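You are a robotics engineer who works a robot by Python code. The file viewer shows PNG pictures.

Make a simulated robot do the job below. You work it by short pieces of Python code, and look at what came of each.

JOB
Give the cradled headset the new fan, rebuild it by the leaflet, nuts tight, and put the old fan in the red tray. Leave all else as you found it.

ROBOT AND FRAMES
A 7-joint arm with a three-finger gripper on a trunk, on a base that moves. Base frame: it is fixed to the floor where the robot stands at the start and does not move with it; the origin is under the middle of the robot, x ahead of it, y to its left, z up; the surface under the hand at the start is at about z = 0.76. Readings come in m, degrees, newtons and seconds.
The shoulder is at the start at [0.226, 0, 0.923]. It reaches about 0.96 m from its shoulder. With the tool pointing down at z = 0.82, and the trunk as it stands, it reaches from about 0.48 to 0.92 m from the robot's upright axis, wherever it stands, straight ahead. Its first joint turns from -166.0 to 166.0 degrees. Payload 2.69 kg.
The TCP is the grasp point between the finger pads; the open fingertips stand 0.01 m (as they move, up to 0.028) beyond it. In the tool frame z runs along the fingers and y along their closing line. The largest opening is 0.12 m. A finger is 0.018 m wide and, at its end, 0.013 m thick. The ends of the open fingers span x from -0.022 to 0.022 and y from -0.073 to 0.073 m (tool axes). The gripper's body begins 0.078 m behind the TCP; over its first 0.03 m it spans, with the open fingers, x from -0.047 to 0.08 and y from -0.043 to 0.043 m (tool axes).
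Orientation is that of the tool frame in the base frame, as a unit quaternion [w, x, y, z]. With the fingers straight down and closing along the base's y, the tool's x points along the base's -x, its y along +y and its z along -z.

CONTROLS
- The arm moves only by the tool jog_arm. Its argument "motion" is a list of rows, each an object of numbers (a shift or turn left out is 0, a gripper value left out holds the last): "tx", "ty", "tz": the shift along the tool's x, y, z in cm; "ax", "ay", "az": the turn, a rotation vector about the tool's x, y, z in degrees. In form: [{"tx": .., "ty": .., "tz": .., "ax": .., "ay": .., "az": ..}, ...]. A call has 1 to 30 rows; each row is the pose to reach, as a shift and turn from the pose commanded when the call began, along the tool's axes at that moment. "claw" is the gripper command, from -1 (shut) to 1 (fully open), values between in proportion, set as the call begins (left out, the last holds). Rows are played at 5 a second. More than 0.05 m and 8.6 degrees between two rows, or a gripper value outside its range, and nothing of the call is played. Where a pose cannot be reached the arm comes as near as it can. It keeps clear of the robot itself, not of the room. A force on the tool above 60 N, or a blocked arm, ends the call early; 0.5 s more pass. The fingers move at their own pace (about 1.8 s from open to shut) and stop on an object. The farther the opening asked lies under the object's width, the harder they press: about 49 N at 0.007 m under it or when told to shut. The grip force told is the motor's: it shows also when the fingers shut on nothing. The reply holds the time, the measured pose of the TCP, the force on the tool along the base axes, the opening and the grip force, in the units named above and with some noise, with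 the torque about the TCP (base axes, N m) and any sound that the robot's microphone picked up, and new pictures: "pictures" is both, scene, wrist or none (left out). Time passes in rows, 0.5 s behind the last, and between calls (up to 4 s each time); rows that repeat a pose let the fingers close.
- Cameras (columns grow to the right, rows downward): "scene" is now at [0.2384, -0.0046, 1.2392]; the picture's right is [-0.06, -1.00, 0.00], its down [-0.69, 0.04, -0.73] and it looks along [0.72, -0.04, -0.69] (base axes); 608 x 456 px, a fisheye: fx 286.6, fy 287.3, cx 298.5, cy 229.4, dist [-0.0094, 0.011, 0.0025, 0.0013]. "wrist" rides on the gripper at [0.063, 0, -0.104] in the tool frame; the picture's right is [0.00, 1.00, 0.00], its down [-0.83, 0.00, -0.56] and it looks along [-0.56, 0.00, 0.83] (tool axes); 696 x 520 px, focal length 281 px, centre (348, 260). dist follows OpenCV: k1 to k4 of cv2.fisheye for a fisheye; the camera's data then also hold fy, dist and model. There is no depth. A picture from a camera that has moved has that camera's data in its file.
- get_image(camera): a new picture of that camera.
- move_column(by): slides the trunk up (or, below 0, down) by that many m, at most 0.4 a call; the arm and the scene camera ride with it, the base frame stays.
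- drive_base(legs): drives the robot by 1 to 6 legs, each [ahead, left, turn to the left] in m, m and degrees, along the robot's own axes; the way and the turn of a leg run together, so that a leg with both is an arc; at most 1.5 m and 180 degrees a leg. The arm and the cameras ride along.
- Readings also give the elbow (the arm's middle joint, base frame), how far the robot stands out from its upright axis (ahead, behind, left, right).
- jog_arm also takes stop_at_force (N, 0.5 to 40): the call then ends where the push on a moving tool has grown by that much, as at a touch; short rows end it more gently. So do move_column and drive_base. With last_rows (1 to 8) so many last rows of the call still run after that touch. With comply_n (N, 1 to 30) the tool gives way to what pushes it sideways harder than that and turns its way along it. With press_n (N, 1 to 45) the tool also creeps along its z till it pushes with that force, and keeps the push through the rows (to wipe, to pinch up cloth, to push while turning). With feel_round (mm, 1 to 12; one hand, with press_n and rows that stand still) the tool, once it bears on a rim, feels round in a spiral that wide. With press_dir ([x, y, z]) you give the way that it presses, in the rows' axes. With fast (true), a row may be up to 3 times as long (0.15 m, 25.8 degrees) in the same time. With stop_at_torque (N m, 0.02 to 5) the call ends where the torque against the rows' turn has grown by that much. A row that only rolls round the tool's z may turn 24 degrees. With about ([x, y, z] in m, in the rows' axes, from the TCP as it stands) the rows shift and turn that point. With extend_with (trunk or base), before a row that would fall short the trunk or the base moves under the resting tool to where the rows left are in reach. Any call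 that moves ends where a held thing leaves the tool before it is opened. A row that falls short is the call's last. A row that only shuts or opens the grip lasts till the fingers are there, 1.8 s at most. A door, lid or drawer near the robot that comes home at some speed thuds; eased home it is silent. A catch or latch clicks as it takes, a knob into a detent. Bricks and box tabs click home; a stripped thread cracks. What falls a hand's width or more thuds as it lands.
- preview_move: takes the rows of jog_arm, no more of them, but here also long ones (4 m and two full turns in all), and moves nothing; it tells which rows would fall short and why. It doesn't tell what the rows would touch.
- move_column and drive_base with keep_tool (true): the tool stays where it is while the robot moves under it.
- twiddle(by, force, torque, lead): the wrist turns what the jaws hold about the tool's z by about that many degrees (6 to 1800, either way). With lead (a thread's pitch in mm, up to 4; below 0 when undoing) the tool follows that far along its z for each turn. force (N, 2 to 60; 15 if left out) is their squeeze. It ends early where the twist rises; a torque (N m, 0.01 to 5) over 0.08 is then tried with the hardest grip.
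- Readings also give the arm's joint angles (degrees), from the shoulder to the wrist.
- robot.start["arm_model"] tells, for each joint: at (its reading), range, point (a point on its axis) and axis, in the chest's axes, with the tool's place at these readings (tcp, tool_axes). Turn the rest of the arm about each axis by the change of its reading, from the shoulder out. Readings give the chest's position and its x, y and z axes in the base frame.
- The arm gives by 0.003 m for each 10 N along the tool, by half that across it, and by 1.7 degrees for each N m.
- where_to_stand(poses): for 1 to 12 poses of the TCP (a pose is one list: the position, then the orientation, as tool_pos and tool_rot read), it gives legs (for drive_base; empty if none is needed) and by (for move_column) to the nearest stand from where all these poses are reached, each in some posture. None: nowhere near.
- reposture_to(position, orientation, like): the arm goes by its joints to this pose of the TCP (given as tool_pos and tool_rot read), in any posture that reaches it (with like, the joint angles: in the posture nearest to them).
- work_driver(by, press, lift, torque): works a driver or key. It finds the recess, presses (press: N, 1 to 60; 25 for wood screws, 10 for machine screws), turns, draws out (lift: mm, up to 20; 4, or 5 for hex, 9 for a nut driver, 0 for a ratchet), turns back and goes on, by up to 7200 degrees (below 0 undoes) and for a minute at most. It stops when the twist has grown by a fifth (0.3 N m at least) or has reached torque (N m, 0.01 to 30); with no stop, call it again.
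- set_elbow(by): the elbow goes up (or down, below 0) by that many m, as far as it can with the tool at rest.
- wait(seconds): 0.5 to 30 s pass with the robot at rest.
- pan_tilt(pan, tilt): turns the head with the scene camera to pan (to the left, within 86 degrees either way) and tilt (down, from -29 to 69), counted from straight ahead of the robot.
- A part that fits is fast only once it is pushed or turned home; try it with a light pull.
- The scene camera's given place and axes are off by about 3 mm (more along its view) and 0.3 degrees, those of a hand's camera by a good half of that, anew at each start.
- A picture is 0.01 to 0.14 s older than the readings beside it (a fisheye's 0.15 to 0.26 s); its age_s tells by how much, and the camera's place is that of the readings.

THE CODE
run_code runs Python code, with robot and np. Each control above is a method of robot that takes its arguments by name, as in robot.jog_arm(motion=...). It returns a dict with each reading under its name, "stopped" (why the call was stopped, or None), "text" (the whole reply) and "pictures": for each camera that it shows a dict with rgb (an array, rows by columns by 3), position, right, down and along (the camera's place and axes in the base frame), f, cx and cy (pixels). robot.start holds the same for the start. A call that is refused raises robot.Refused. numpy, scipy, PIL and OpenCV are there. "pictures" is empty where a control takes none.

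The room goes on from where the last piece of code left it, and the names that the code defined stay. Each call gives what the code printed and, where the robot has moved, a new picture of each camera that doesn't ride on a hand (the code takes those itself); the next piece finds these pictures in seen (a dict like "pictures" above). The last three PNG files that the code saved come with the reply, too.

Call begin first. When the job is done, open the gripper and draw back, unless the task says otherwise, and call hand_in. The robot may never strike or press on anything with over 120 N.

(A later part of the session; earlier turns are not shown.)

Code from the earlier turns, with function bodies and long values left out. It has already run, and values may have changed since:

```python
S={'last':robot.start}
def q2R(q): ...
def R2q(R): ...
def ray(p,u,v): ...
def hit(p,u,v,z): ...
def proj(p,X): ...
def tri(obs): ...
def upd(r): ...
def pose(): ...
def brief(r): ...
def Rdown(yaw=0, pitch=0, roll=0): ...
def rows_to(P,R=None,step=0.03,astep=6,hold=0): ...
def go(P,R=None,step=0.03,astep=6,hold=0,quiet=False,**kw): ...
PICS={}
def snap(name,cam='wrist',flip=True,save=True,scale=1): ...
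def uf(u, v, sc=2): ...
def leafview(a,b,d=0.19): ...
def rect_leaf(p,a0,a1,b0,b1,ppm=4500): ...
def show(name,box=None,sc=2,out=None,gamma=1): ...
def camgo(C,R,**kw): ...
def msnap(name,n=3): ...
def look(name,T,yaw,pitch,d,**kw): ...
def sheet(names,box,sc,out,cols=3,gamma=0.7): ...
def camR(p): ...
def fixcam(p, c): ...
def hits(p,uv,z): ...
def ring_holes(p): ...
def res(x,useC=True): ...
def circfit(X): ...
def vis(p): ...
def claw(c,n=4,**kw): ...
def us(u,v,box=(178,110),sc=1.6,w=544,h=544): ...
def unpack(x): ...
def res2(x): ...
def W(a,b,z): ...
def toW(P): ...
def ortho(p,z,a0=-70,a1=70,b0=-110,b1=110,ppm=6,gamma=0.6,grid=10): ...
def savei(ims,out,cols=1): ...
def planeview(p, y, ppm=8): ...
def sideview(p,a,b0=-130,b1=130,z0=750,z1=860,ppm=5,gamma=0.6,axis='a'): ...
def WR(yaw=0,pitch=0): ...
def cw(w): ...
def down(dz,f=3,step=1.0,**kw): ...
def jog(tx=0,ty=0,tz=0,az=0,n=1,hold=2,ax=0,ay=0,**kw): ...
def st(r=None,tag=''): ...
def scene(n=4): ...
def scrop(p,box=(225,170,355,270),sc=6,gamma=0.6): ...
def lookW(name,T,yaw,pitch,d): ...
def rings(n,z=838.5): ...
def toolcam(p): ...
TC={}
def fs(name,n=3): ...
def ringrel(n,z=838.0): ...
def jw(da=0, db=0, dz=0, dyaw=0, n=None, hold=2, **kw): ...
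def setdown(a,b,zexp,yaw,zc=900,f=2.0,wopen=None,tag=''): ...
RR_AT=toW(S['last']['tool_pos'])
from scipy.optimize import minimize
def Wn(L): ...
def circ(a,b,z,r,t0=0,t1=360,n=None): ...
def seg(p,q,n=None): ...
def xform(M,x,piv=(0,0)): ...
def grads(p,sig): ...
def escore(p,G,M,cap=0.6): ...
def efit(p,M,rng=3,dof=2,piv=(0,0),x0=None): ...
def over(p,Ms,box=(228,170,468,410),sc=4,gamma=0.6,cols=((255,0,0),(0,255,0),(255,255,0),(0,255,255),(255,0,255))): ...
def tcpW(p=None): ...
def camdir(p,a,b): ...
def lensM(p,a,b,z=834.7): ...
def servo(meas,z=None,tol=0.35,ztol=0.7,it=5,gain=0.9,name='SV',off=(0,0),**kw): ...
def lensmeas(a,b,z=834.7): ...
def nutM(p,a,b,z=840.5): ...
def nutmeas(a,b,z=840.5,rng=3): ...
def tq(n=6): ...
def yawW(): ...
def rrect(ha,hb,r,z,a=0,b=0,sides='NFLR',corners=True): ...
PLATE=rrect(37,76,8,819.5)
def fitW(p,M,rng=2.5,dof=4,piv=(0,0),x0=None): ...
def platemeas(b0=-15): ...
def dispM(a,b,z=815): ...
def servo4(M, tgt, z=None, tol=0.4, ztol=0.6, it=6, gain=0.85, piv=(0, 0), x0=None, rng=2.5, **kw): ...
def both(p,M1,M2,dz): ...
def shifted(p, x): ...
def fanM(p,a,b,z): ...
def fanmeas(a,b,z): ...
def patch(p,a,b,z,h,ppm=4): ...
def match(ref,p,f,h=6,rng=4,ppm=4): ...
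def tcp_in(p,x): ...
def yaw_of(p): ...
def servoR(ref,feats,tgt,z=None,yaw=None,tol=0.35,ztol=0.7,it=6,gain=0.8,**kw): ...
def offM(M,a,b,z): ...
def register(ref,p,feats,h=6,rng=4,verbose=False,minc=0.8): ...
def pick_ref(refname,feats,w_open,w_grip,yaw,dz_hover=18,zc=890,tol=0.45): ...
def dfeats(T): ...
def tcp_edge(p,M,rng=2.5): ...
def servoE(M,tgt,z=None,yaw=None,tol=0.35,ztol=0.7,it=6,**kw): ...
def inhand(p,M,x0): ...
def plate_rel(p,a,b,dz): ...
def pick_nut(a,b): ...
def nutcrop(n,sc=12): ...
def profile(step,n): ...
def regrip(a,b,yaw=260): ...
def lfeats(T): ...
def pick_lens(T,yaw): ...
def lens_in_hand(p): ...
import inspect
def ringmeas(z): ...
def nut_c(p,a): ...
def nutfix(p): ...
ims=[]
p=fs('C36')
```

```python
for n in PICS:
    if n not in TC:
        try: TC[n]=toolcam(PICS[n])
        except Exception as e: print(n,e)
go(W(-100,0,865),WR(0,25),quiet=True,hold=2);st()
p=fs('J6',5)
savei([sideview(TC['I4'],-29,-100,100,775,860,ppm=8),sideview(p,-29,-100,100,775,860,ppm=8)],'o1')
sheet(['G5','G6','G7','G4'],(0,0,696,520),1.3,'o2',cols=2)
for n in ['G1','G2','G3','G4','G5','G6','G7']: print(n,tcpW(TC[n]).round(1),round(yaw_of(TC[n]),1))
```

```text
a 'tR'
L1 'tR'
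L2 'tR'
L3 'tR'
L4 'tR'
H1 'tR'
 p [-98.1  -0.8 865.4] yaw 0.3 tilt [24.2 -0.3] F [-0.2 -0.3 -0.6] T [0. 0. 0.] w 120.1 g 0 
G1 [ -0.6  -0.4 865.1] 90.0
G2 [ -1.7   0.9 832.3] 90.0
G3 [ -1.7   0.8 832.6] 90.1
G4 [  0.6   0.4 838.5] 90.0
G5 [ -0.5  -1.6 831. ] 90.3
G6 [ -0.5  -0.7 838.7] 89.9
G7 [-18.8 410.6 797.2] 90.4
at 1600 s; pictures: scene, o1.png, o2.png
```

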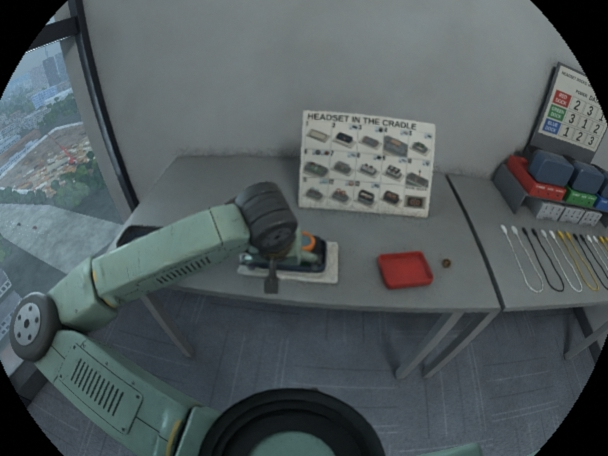

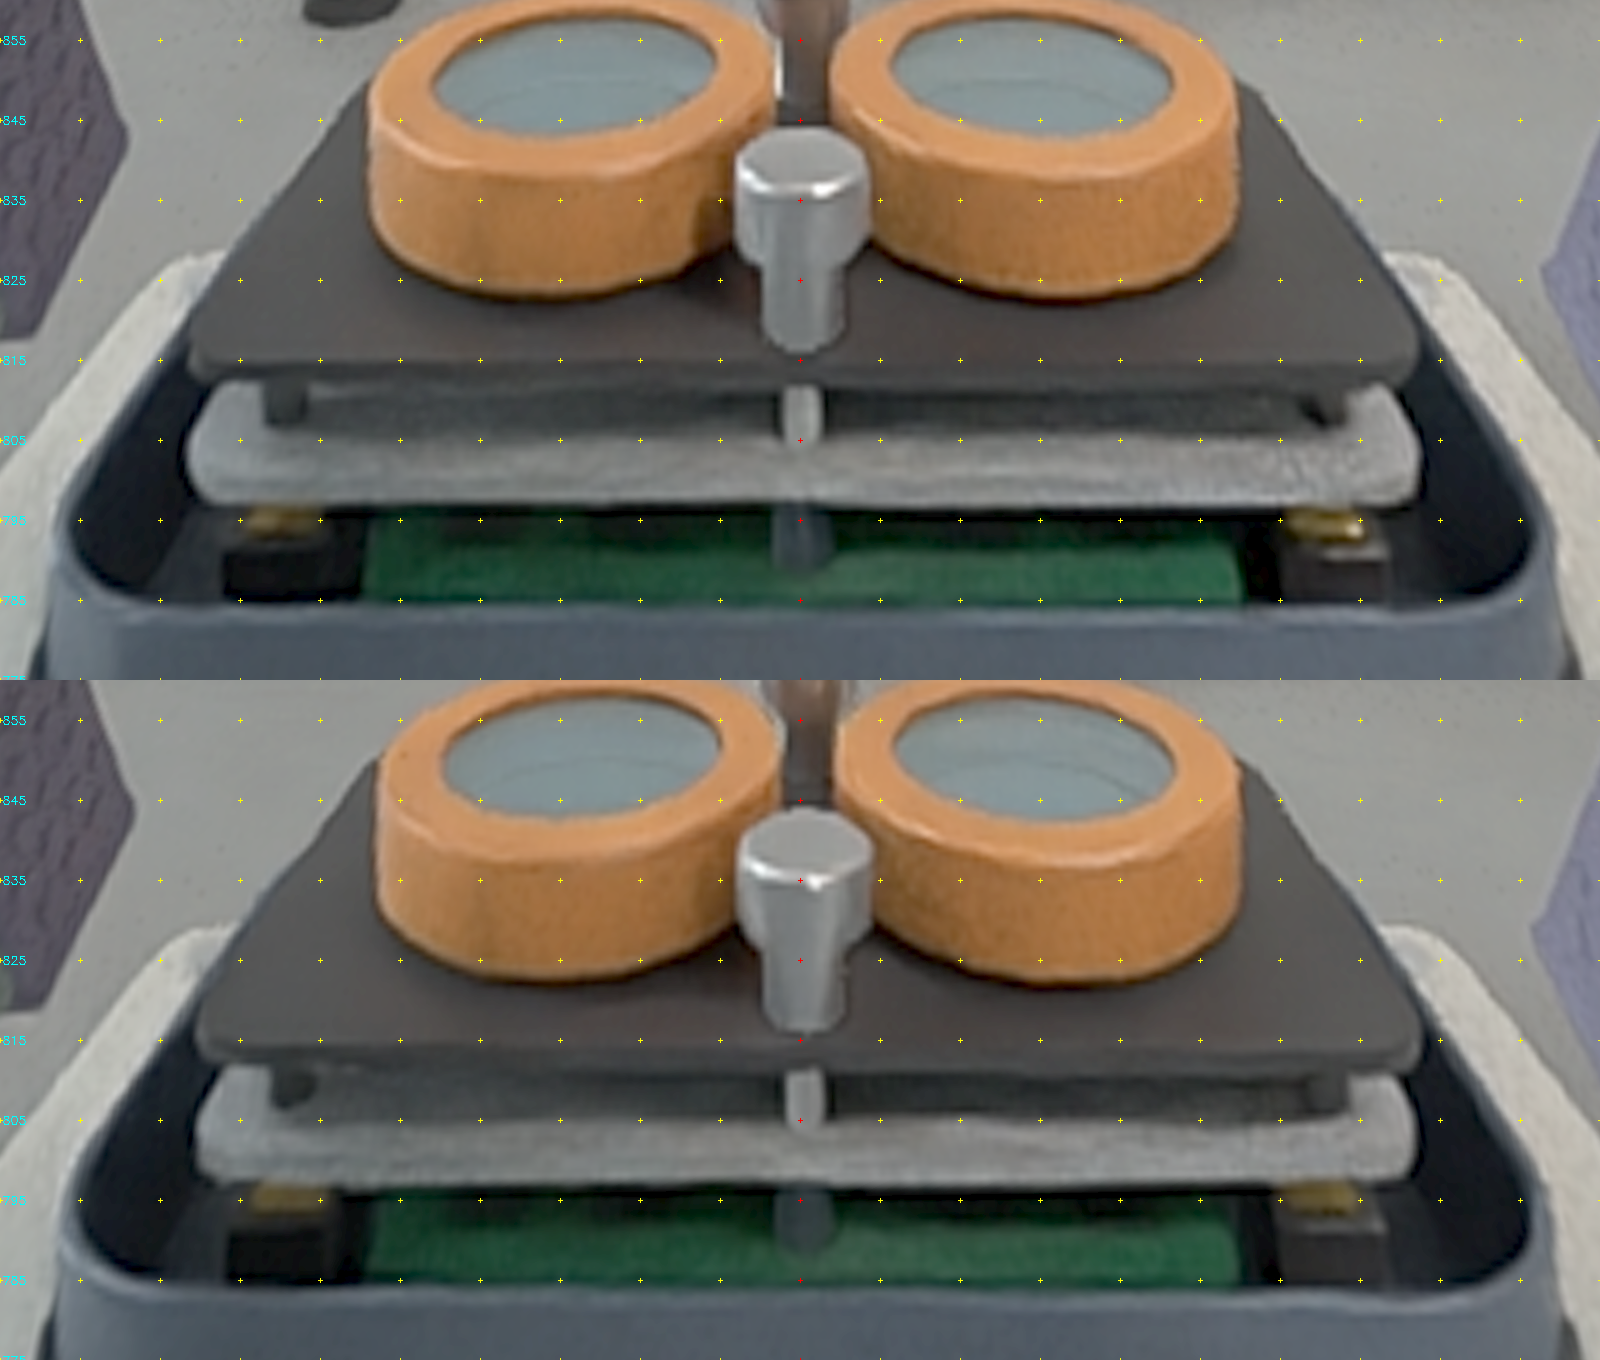

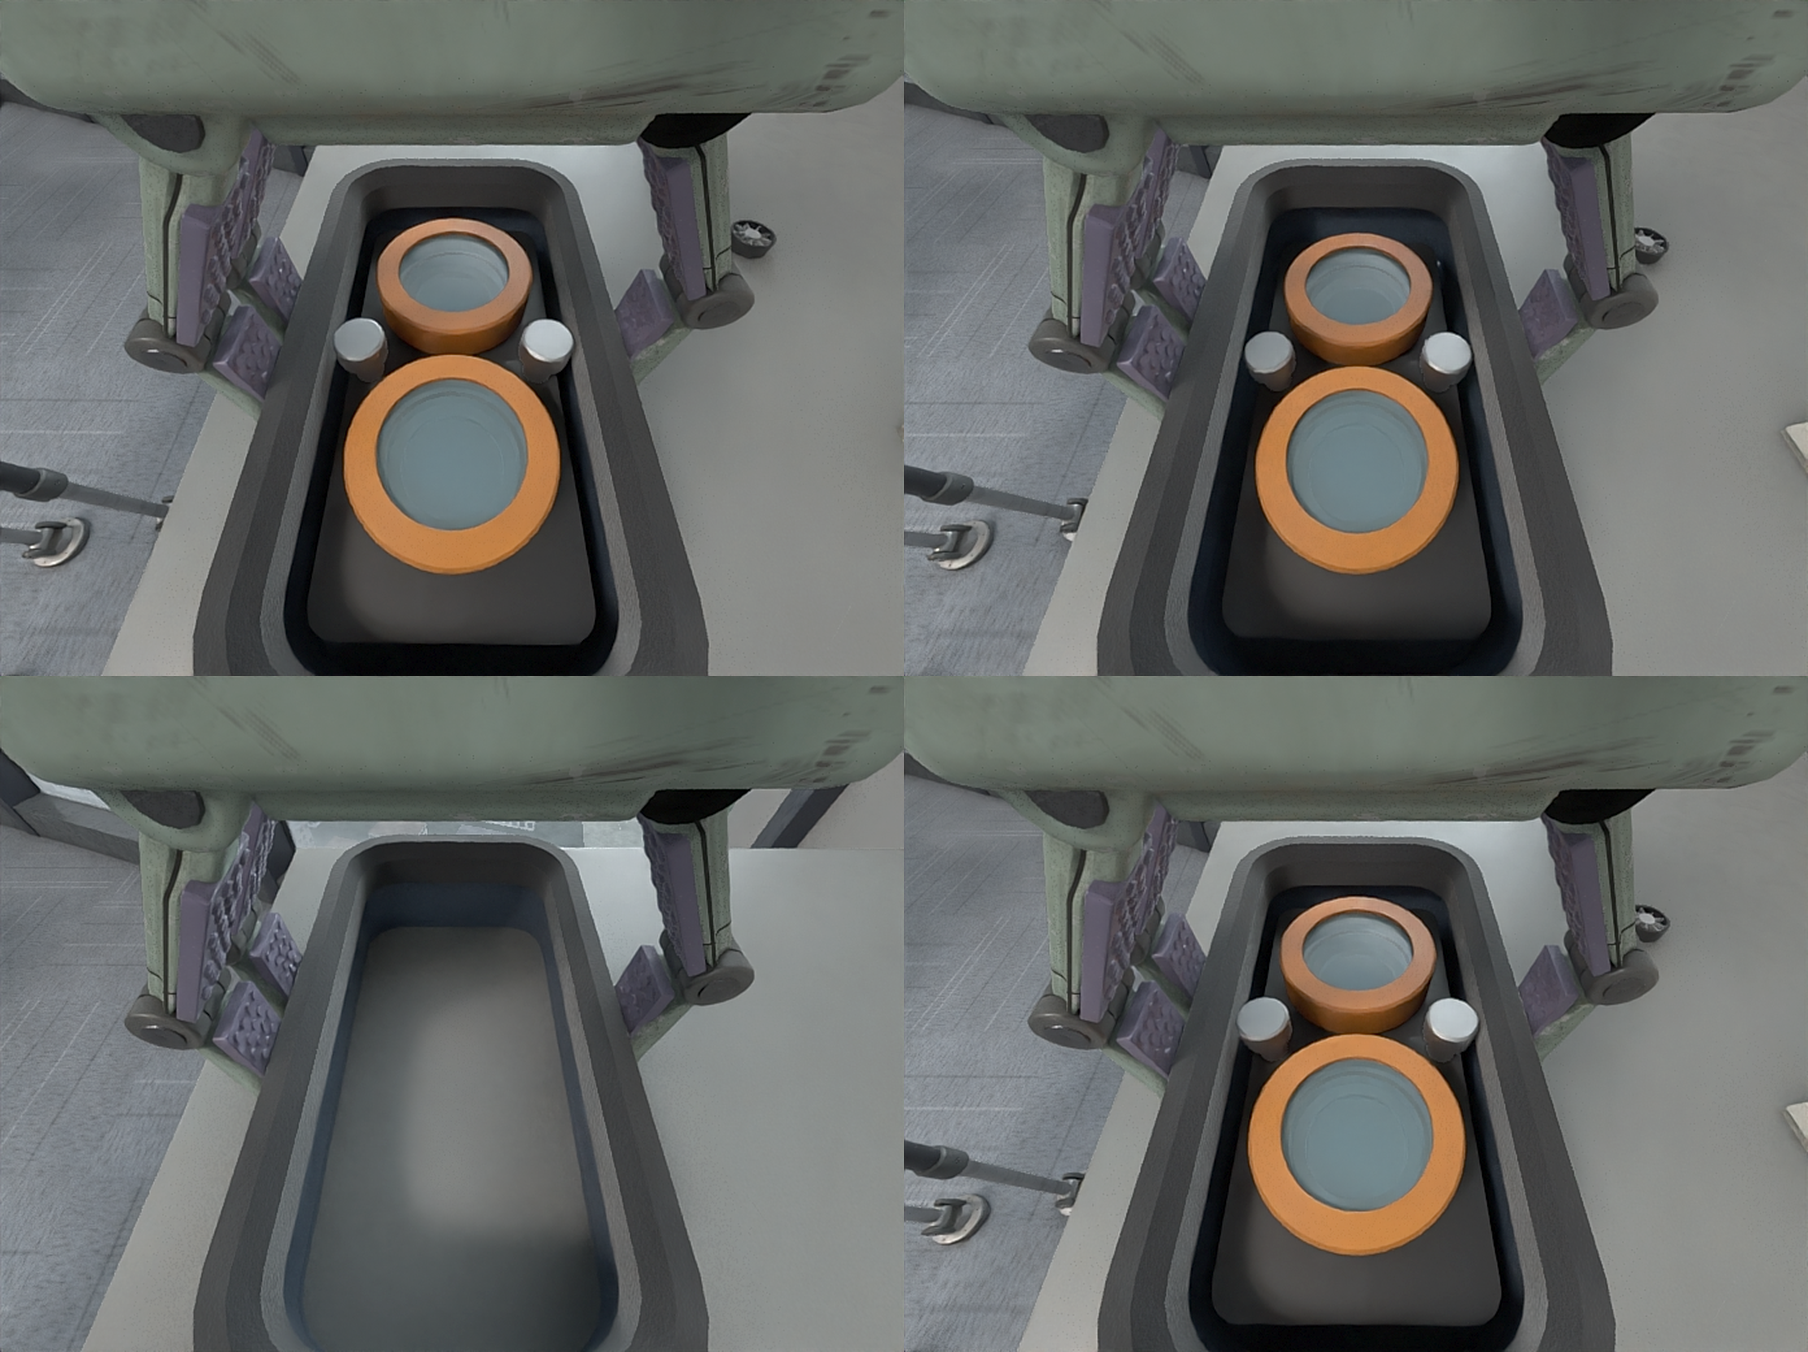

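```python
go(W(-60,0,915),WR(20,10),quiet=True)
go(W(-19,200,915),WR(90),quiet=True)
go(W(-19,410.6,880),WR(90),quiet=True,claw=1)
go(W(-19,410.6,850),WR(90),quiet=True,hold=2);st()
p=fs('C37',4)
show('C37',sc=2,out='o1',gamma=0.6)
show('G7',sc=2,out='o2',gamma=0.6)
```

```text
 p [-20.8 409.5 849.5] yaw 90.2 tilt [0.  0.6] F [ 0. -0. -0.] T [ 0.03  0.01 -0.02] w 120.1 g 0 
(p, z, a0=-70, a1=70, b0=-110, b1=110, ppm=6, gamma=0.6, grid=10)
at 1607 s; pictures: scene, o1.png, o2.png
```

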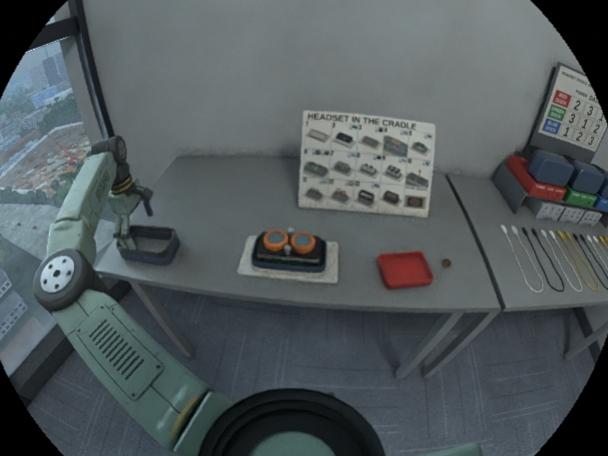

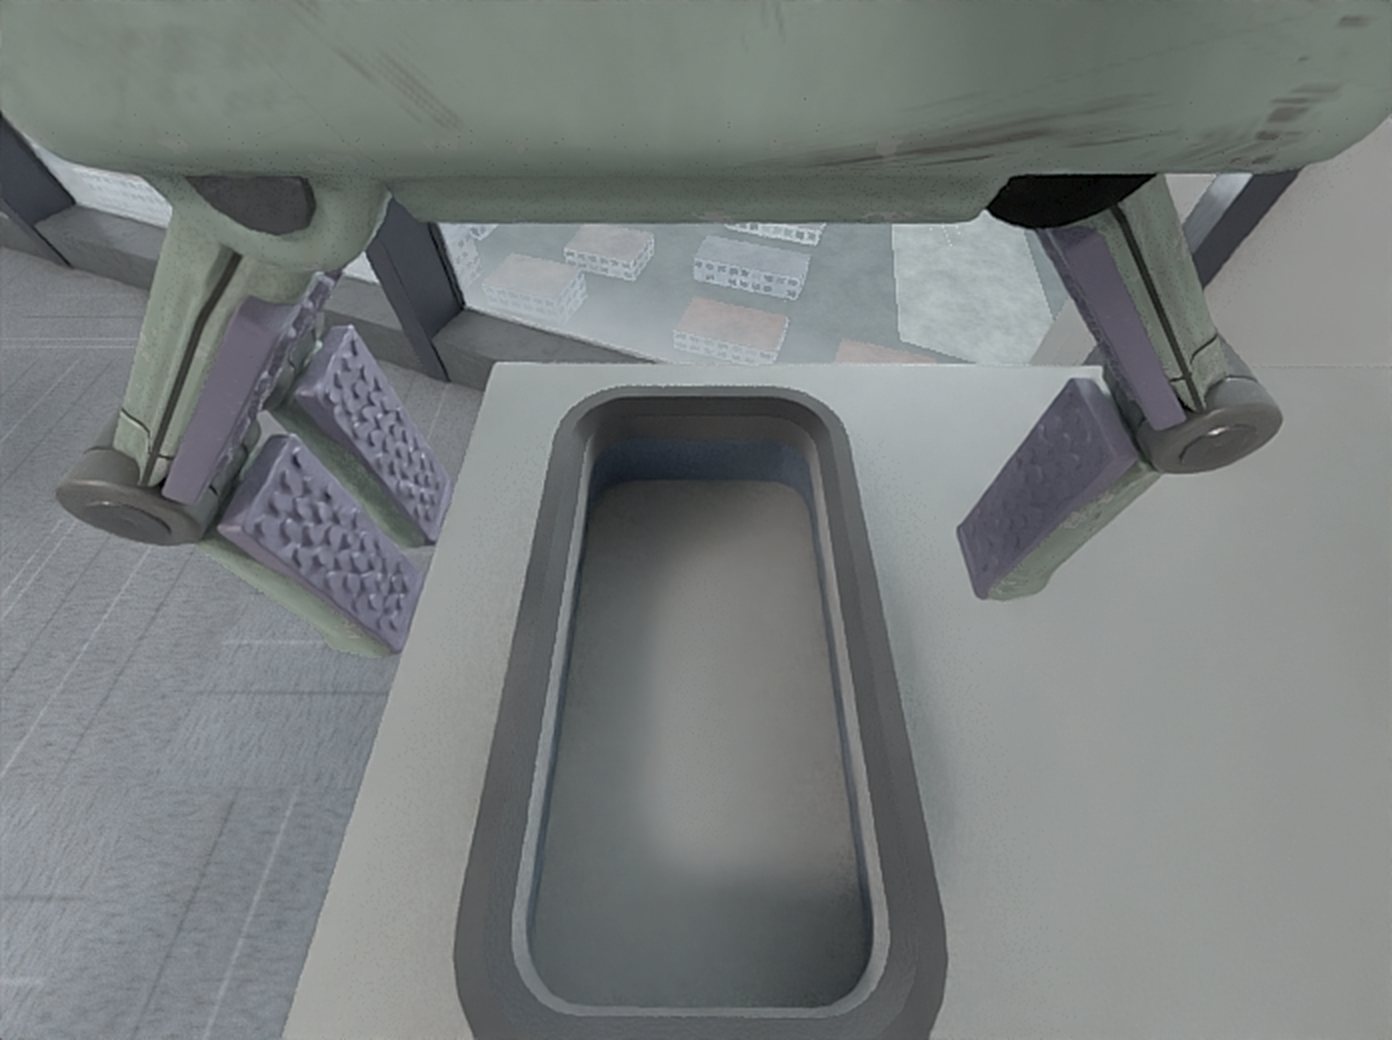

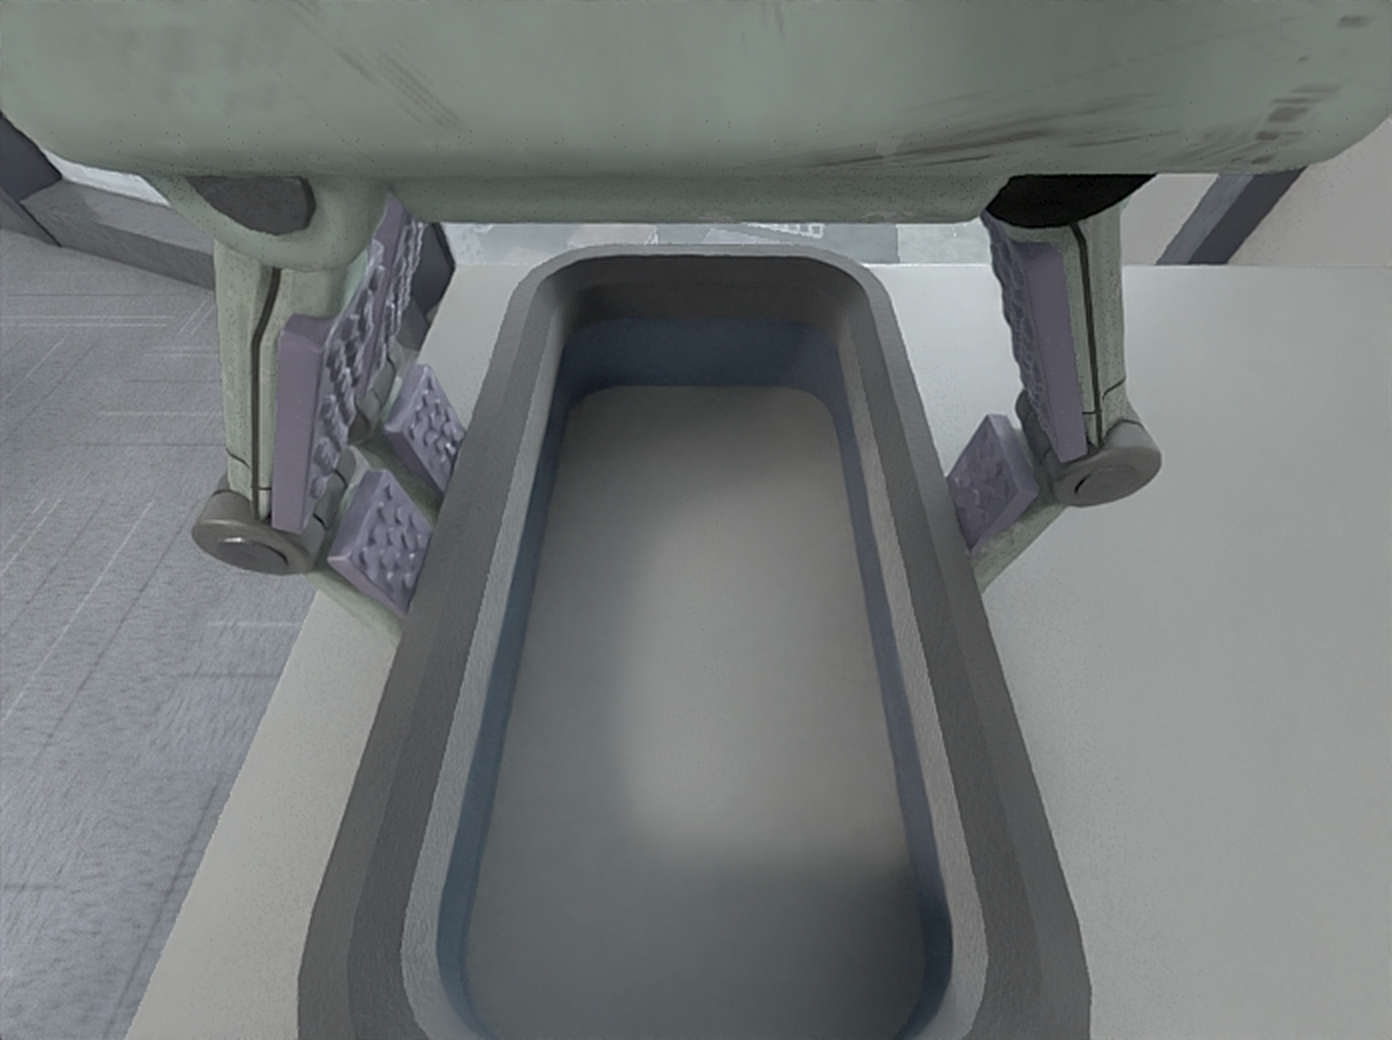

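```python
ref=TC['G7'];t0=tcpW(ref)
def shellM(q,a,b):
    # q: inner top (ha,hb,r,z), bottom (ha,hb,r), outer (ha,z)
    return np.r_[rrect(q[0],q[1],q[2],q[3],a,b,'NFL'),rrect(q[4],q[5],q[6],762.5,a,b,'L'),seg((a-q[7],b-55,q[8]),(a-q[7],b-5,q[8])),seg((a+q[7],b-55,q[8]),(a+q[7],b-5,q[8])),seg((a-q[7],b+30,q[8]),(a-q[7],b+65,q[8])),seg((a+q[7],b+30,q[8]),(a+q[7],b+65,q[8]))]
savei([ortho(ref,813,-19-65,-19+65,410-110,410+110,ppm=5),ortho(p,813,-19-65,-19+65,410-110,410+110,ppm=5)],'o1')
r=go(W(-19,410.6,800),WR(90),quiet=True,step=0.012,hold=2,stop_at_force=3);st()
p2=fs('C38',4)
savei([ortho(ref,813,-19-65,-19+65,410-110,410+110,ppm=5),ortho(p2,813,-19-65,-19+65,410-110,410+110,ppm=5)],'o2')
```

```text
p [-16.2 413.5 800.4] yaw 90.0 tilt [0.2 0.1] F [0.3 0.  0. ] T [-0.02 -0.01  0.02] w 120.1 g 0
at 1610 s; pictures: scene, o1.png, o2.png
```

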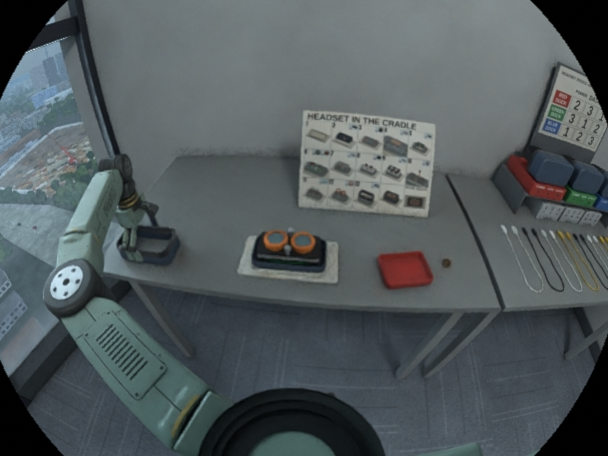

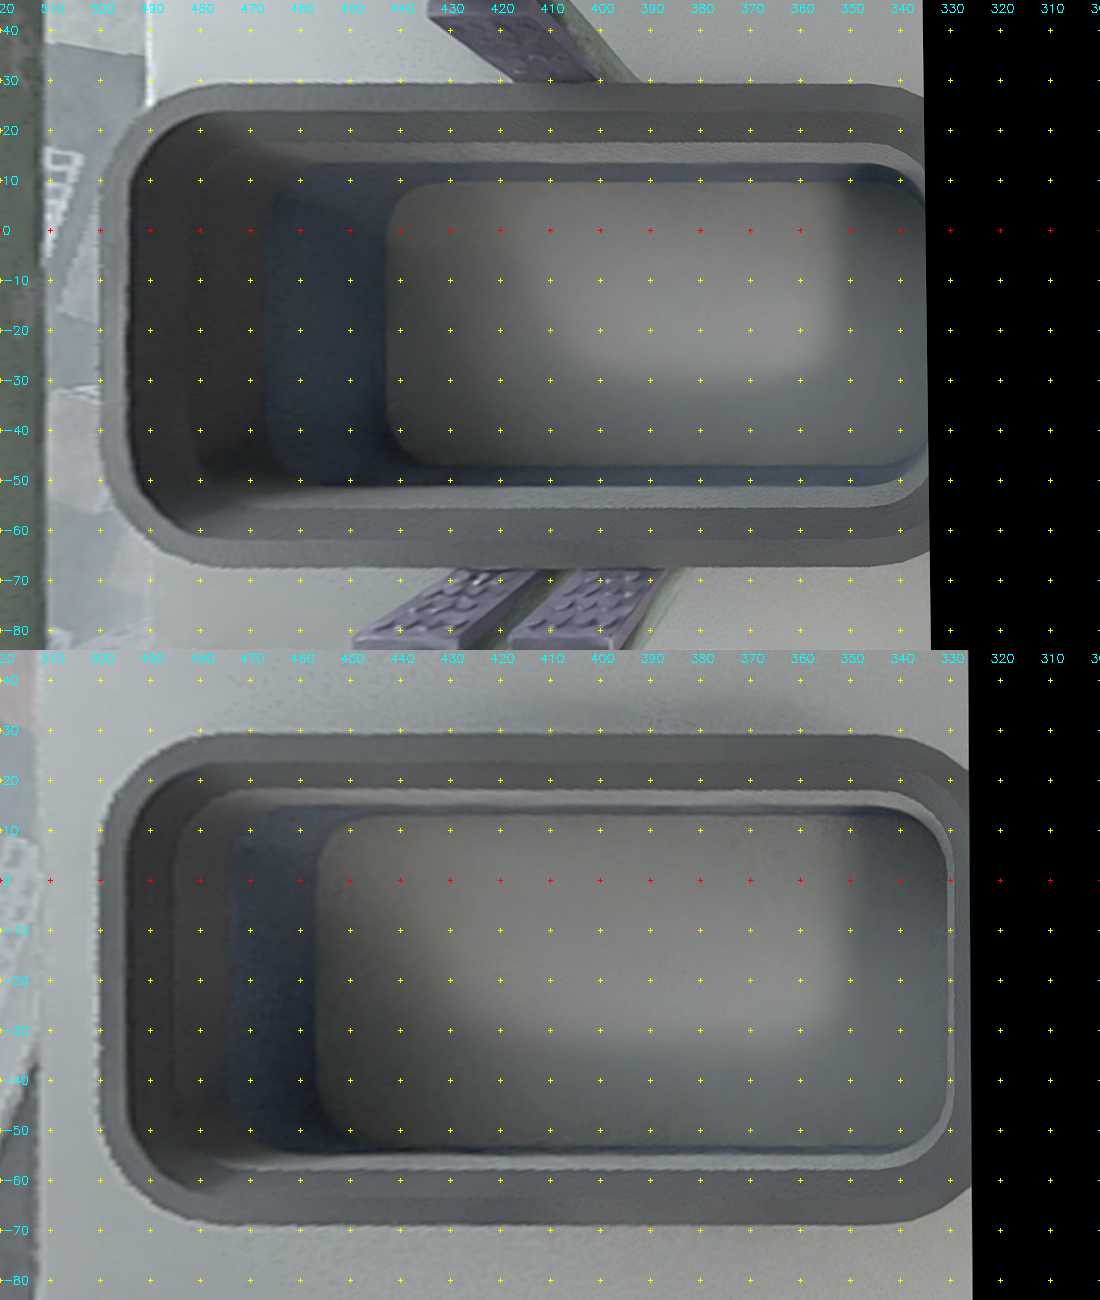

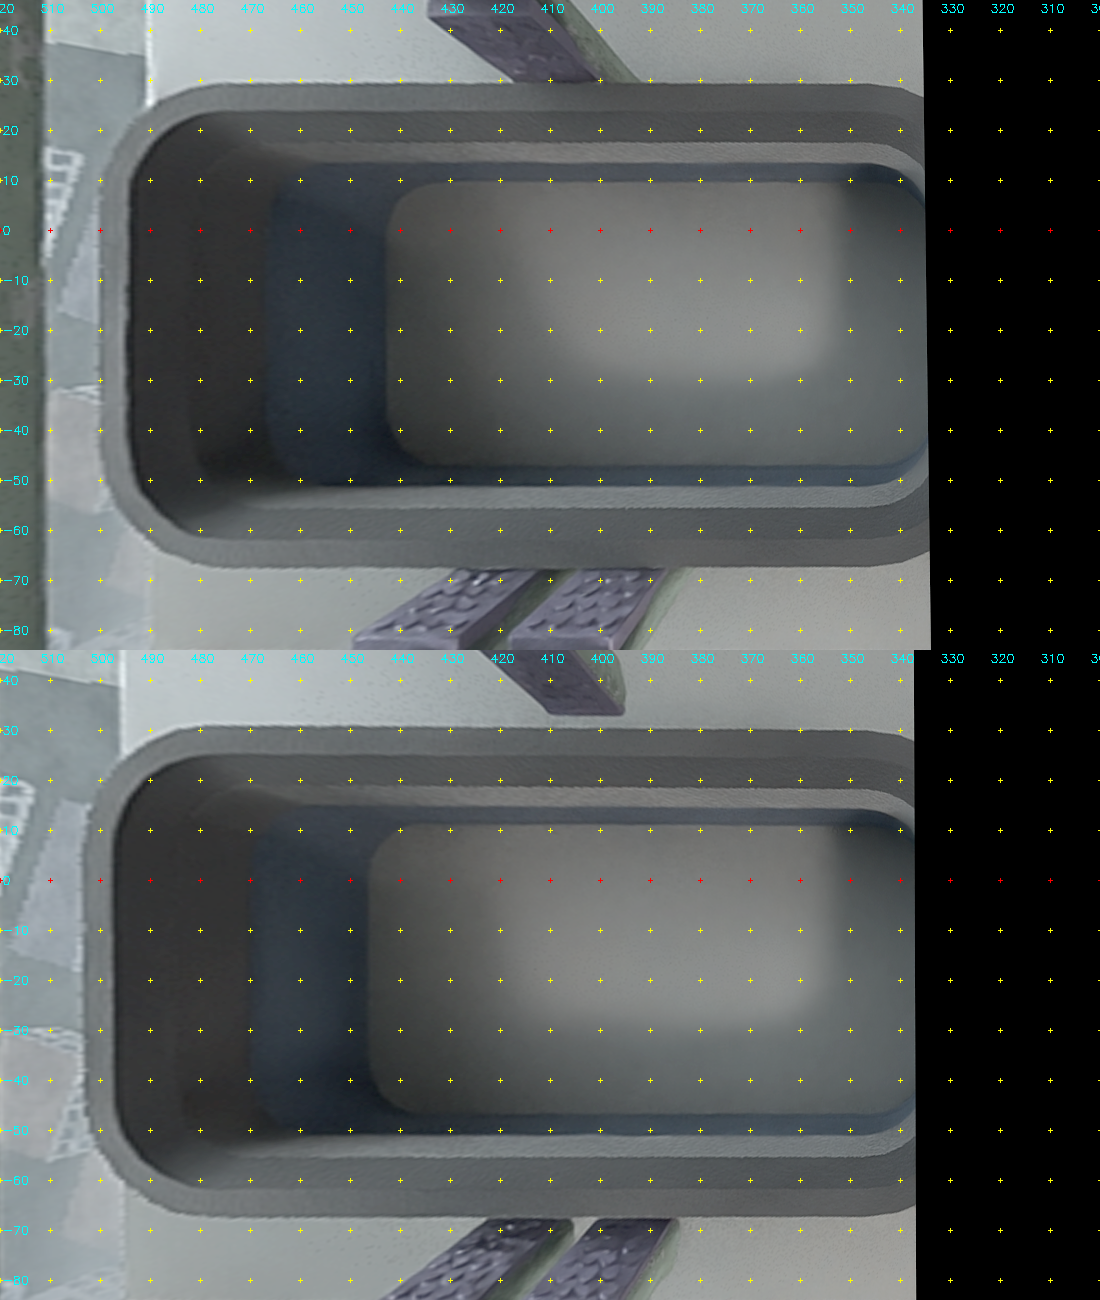

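```python
def shellM(q):
    a,b,yaw=q[:3]
    M=np.r_[rrect(q[3],q[4],q[5],813,0,0,'NFL'),rrect(q[6],q[7],q[8],813,0,0,'NFL'),rrect(q[9],q[10],q[11],762.5,0,0,'NFL')]
    M=M[M[:,1]>-58]
    return xform(M,np.array([a,b,yaw]))
G=grads(ref,1.0)
q0=np.array([-18.9,410.8,0,48.3,89.5,24,42.8,84,20,44.8,86.8,19])
def cost(v):
    q=q0.copy();q[[0,2,3,4,5,6,7,8,9,10,11]]=v;return -escore(ref,G,shellM(q))
v=q0[[0,2,3,4,5,6,7,8,9,10,11]]
o=minimize(cost,v,method='Powell',bounds=[(x-d,x+d) for x,d in zip(v,[0.7,0.5,0.7,1,3,0.7,1,3,0.9,1.5,3])])
q=q0.copy();q[[0,2,3,4,5,6,7,8,9,10,11]]=o.x;print(q.round(2),o.fun,cost(v))
SH0=shellM(np.r_[0,0,0,q[3:]])  # shell model about its own middle, on the table
def shell_rel(p,dz=0,rng=3):
    t=tcpW(p);y=yaw_of(p)-90
    M=xform(SH0,np.array([t[0],t[1],y,dz]))
    x,s=efit(p,M,rng=rng,dof=4,piv=(t[0],t[1]));S['fit']=xform(M,x,(t[0],t[1]))
    return np.array([x[0],x[1],x[2],813+dz+x[3]-t[2]]),s
ims=[]
for n,dz in (('G7',0),('C38',0),('G5',33.8),('G6',41.5)):
    print(n,shell_rel(TC[n],dz,4));ims.append(over(TC[n],[S['fit']],box=(120,100,580,520),sc=2))
savei(ims,'o1',cols=2)
```

```text
[-18.95 410.8   -0.02  48.44  89.25  24.41  42.88  83.96  19.46  44.72
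  86.93  17.93] -1.6857702339684035 -1.6565232015114002
G7 (array([-0.1221,  0.1327, -0.4529, 15.8035]), np.float64(1.8096957429495204))
C38 (array([-2.0973, -1.1664, -0.1312, 13.3753]), np.float64(1.8674324495797567))
G5 (array([-0.1738,  0.7413, -0.4178, 15.6081]), np.float64(1.6432922265021674))
G6 (array([-0.1335, -0.0437, -0.4223, 15.8042]), np.float64(1.6061087962084695))
at 1610 s; pictures: o1.png
```

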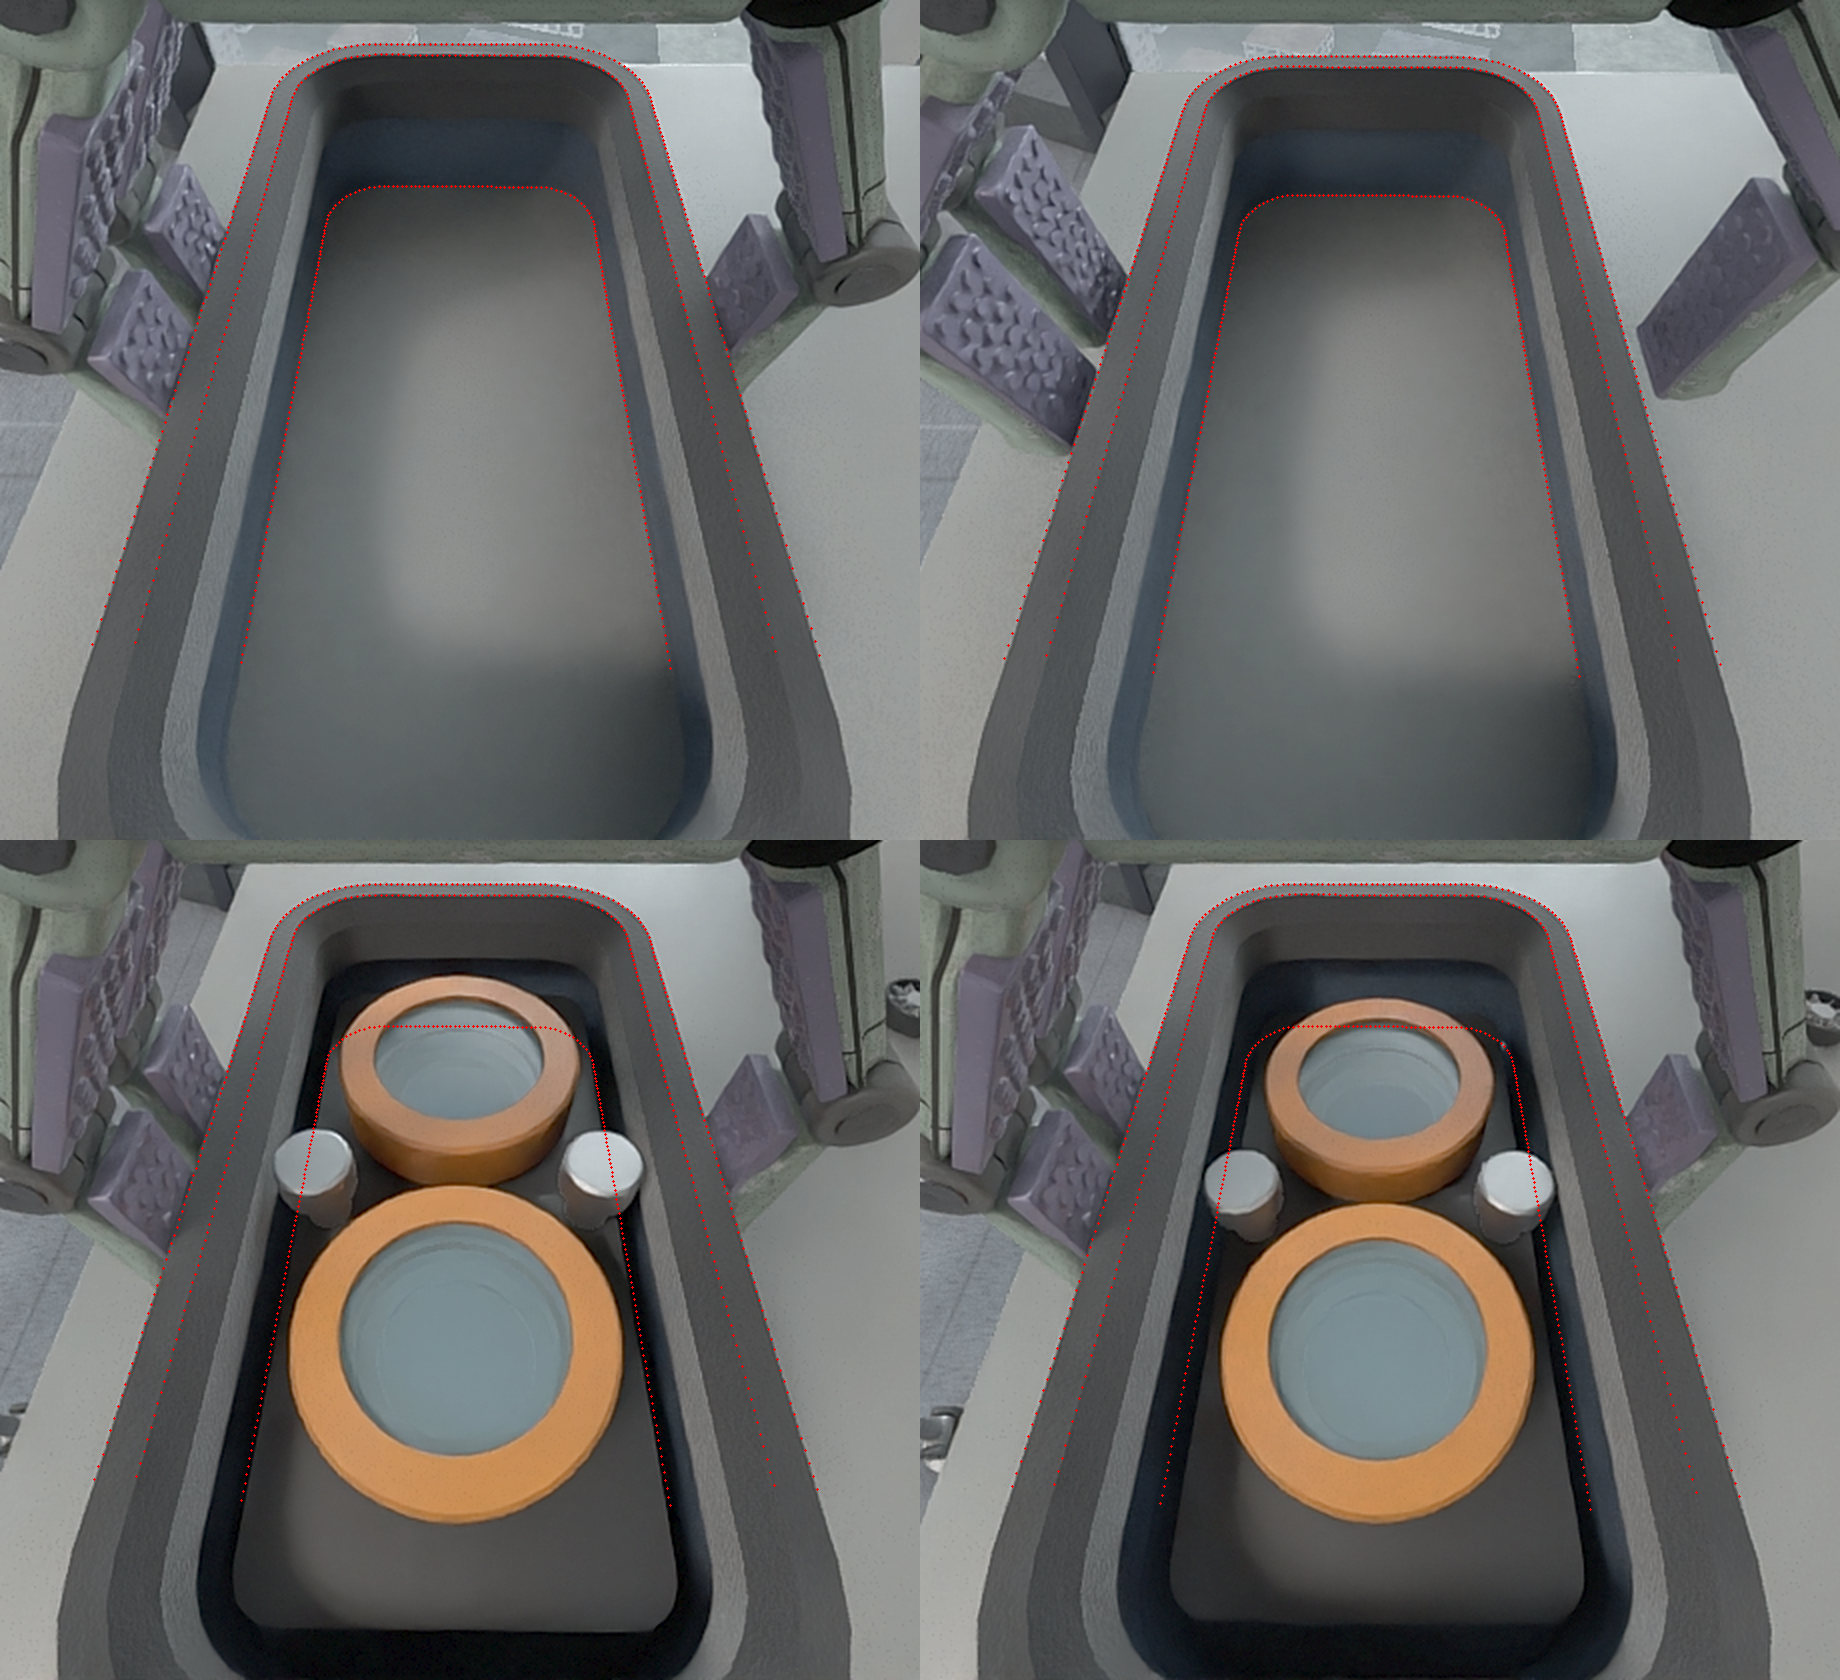

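```python
for i in range(4):
    p=fs('SV',2);x,s=shell_rel(p);e=x-[-0.12,0.13,-0.43,15.8];print(e.round(2),s)
    if np.abs(e[:2]).max()<0.7 and abs(e[3])<0.8: break
    jw(e[0]*0.7,e[1]*0.7,e[3]*0.7,e[2]*0.7 if abs(e[2])>0.3 else 0,stop_at_force=3)
claw(cw(104),4);st()
claw(cw(94),6);st()
p=fs('C39');print(shell_rel(p))
jw(0,0,12,n=4);st()
p=fs('C40');print(shell_rel(p,tcpW(p)[2]-797.2))
sheet(['G7','C40'],(120,100,580,520),2,'o1',cols=2)
```

```text
[-2.01 -1.16  0.3  -2.49] 1.8539117415130049
[-0.74 -0.32  0.27 -1.26] 1.8247762967362187
[ 0.28 -0.37  0.25 -0.17] 1.7988894138421019
 p [-18.9 411.8 797.8] yaw 90.4 tilt [0.2 0. ] F [ 0. -0.  0.] T [-0.02 -0.02  0.01] w 104.1 g 0 
 p [-18.9 411.8 798.1] yaw 90.4 tilt [0.2 0. ] F [ 0.  -0.   0.4] T [ 0.12 -0.17 -0.05] w 99.9 g 37 
(array([-0.0766, -0.9204, -0.482 , 15.3006]), np.float64(1.8031261415005089))
 p [-19.2 412.2 809.8] yaw 90.4 tilt [ 0.1 -0.1] F [-0.1  0.  -1. ] T [ 0.01 -0.04  0.02] w 99.9 g 37 
(array([-0.07  , -0.8641, -0.4686, 15.3223]), np.float64(2.22778440999829))
at 1619 s; pictures: scene, o1.png
```

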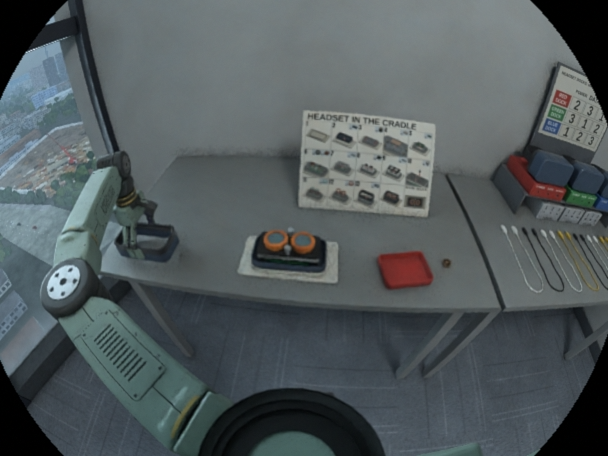

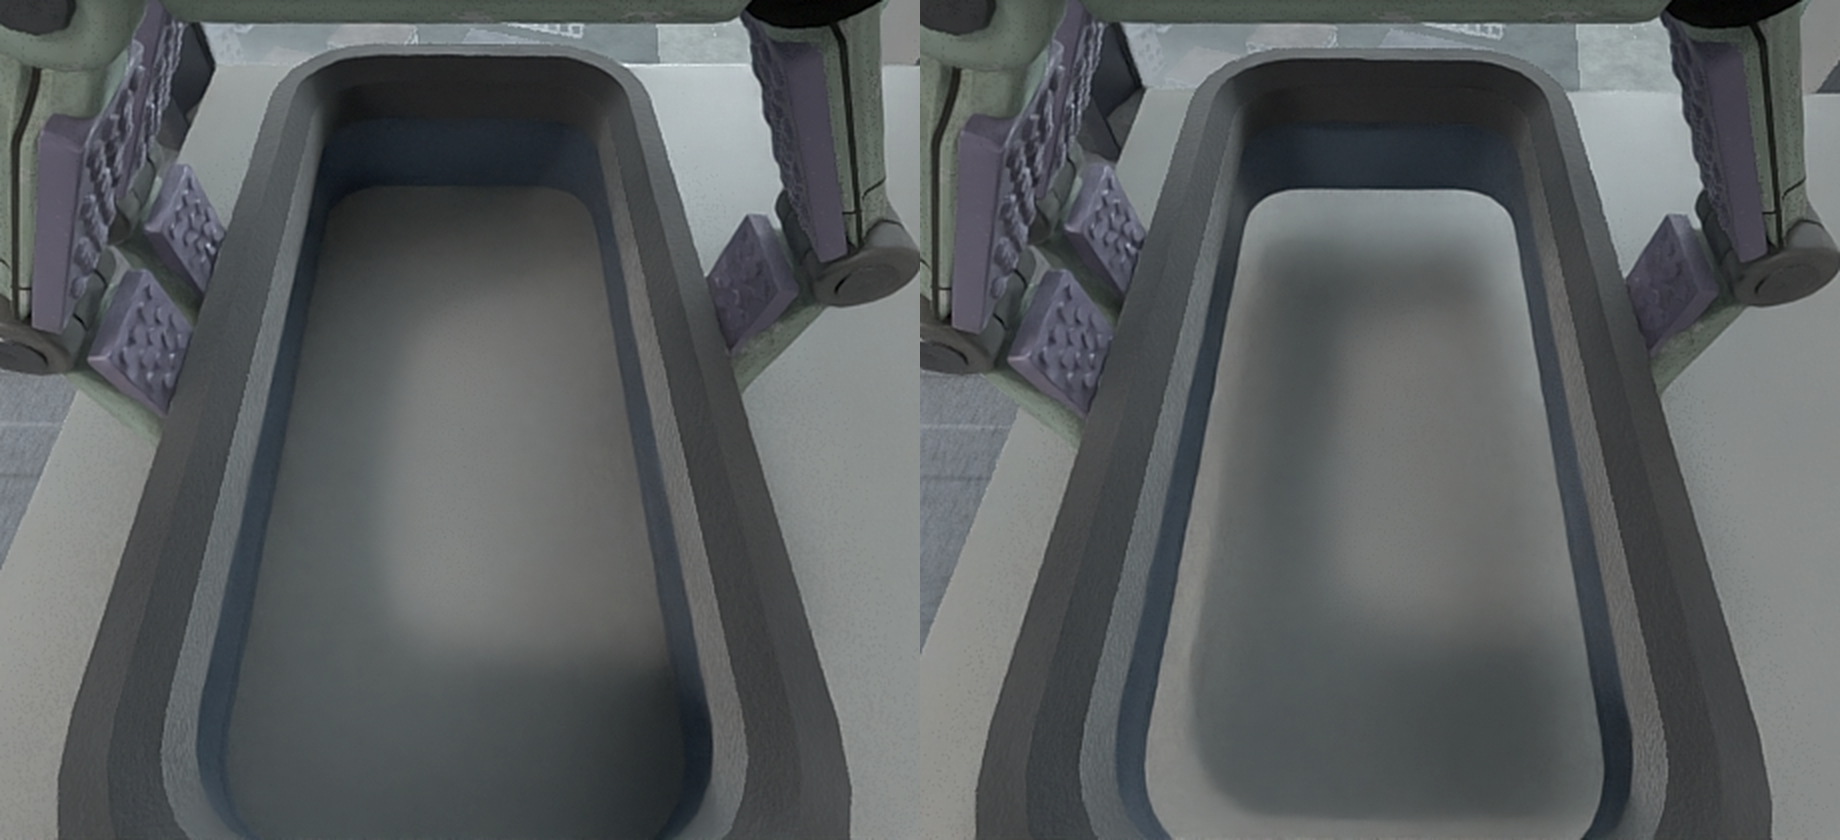

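```python
go(W(-19,410,915),WR(90.3),quiet=True,step=0.025)
go(W(0,0,915),WR(90.3),quiet=True,step=0.03,hold=2)
go(W(0,0,890),WR(90.3),quiet=True,step=0.012,hold=2);st()
p=fs('C41',4)
def innerM(p):
    Ms=[]
    for b in (32.7,-32.7):
        d=camdir(p,0,b)
        Ms.append(circ(0,b,838.6,20.1,d+110,d+250))
        Ms.append(circ(0,b,838.0,28.7,d-70,d+70))
    Ms+= [nutM(p,-30,0,840.5),nutM(p,30,0,840.5)]
    return np.concatenate(Ms)
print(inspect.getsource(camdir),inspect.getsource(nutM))
ims=[]
for n in ('G1','G5','G6','C41'):
    pp=TC[n];t,y,s=tcp_edge(pp,innerM(pp),3);ims.append(over(pp,[S['fit']],box=(120,100,580,520),sc=2))
    x,s2=shell_rel(pp,tcpW(pp)[2]-797.2) if n!='G1' else (np.zeros(4),0)
    print(n,t.round(2),round(y,2),round(s,2),'shell',(t[:2]+x[:2]).round(2),round(y-90+x[2],2),round(t[2]+x[3],2))
savei(ims,'o1',cols=2)
```

```text
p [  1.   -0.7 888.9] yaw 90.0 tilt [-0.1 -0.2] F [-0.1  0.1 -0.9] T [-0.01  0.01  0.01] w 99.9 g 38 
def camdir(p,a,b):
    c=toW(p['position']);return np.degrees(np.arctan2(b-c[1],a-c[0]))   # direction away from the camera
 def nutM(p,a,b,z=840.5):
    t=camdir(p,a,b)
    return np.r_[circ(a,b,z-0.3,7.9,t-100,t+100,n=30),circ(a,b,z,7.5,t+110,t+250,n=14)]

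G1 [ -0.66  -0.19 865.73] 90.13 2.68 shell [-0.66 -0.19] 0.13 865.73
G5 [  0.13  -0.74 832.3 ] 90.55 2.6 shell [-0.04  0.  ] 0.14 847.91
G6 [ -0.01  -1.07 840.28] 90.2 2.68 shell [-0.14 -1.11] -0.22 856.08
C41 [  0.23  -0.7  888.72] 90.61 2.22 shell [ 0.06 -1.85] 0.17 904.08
at 1626 s; pictures: scene, o1.png
```

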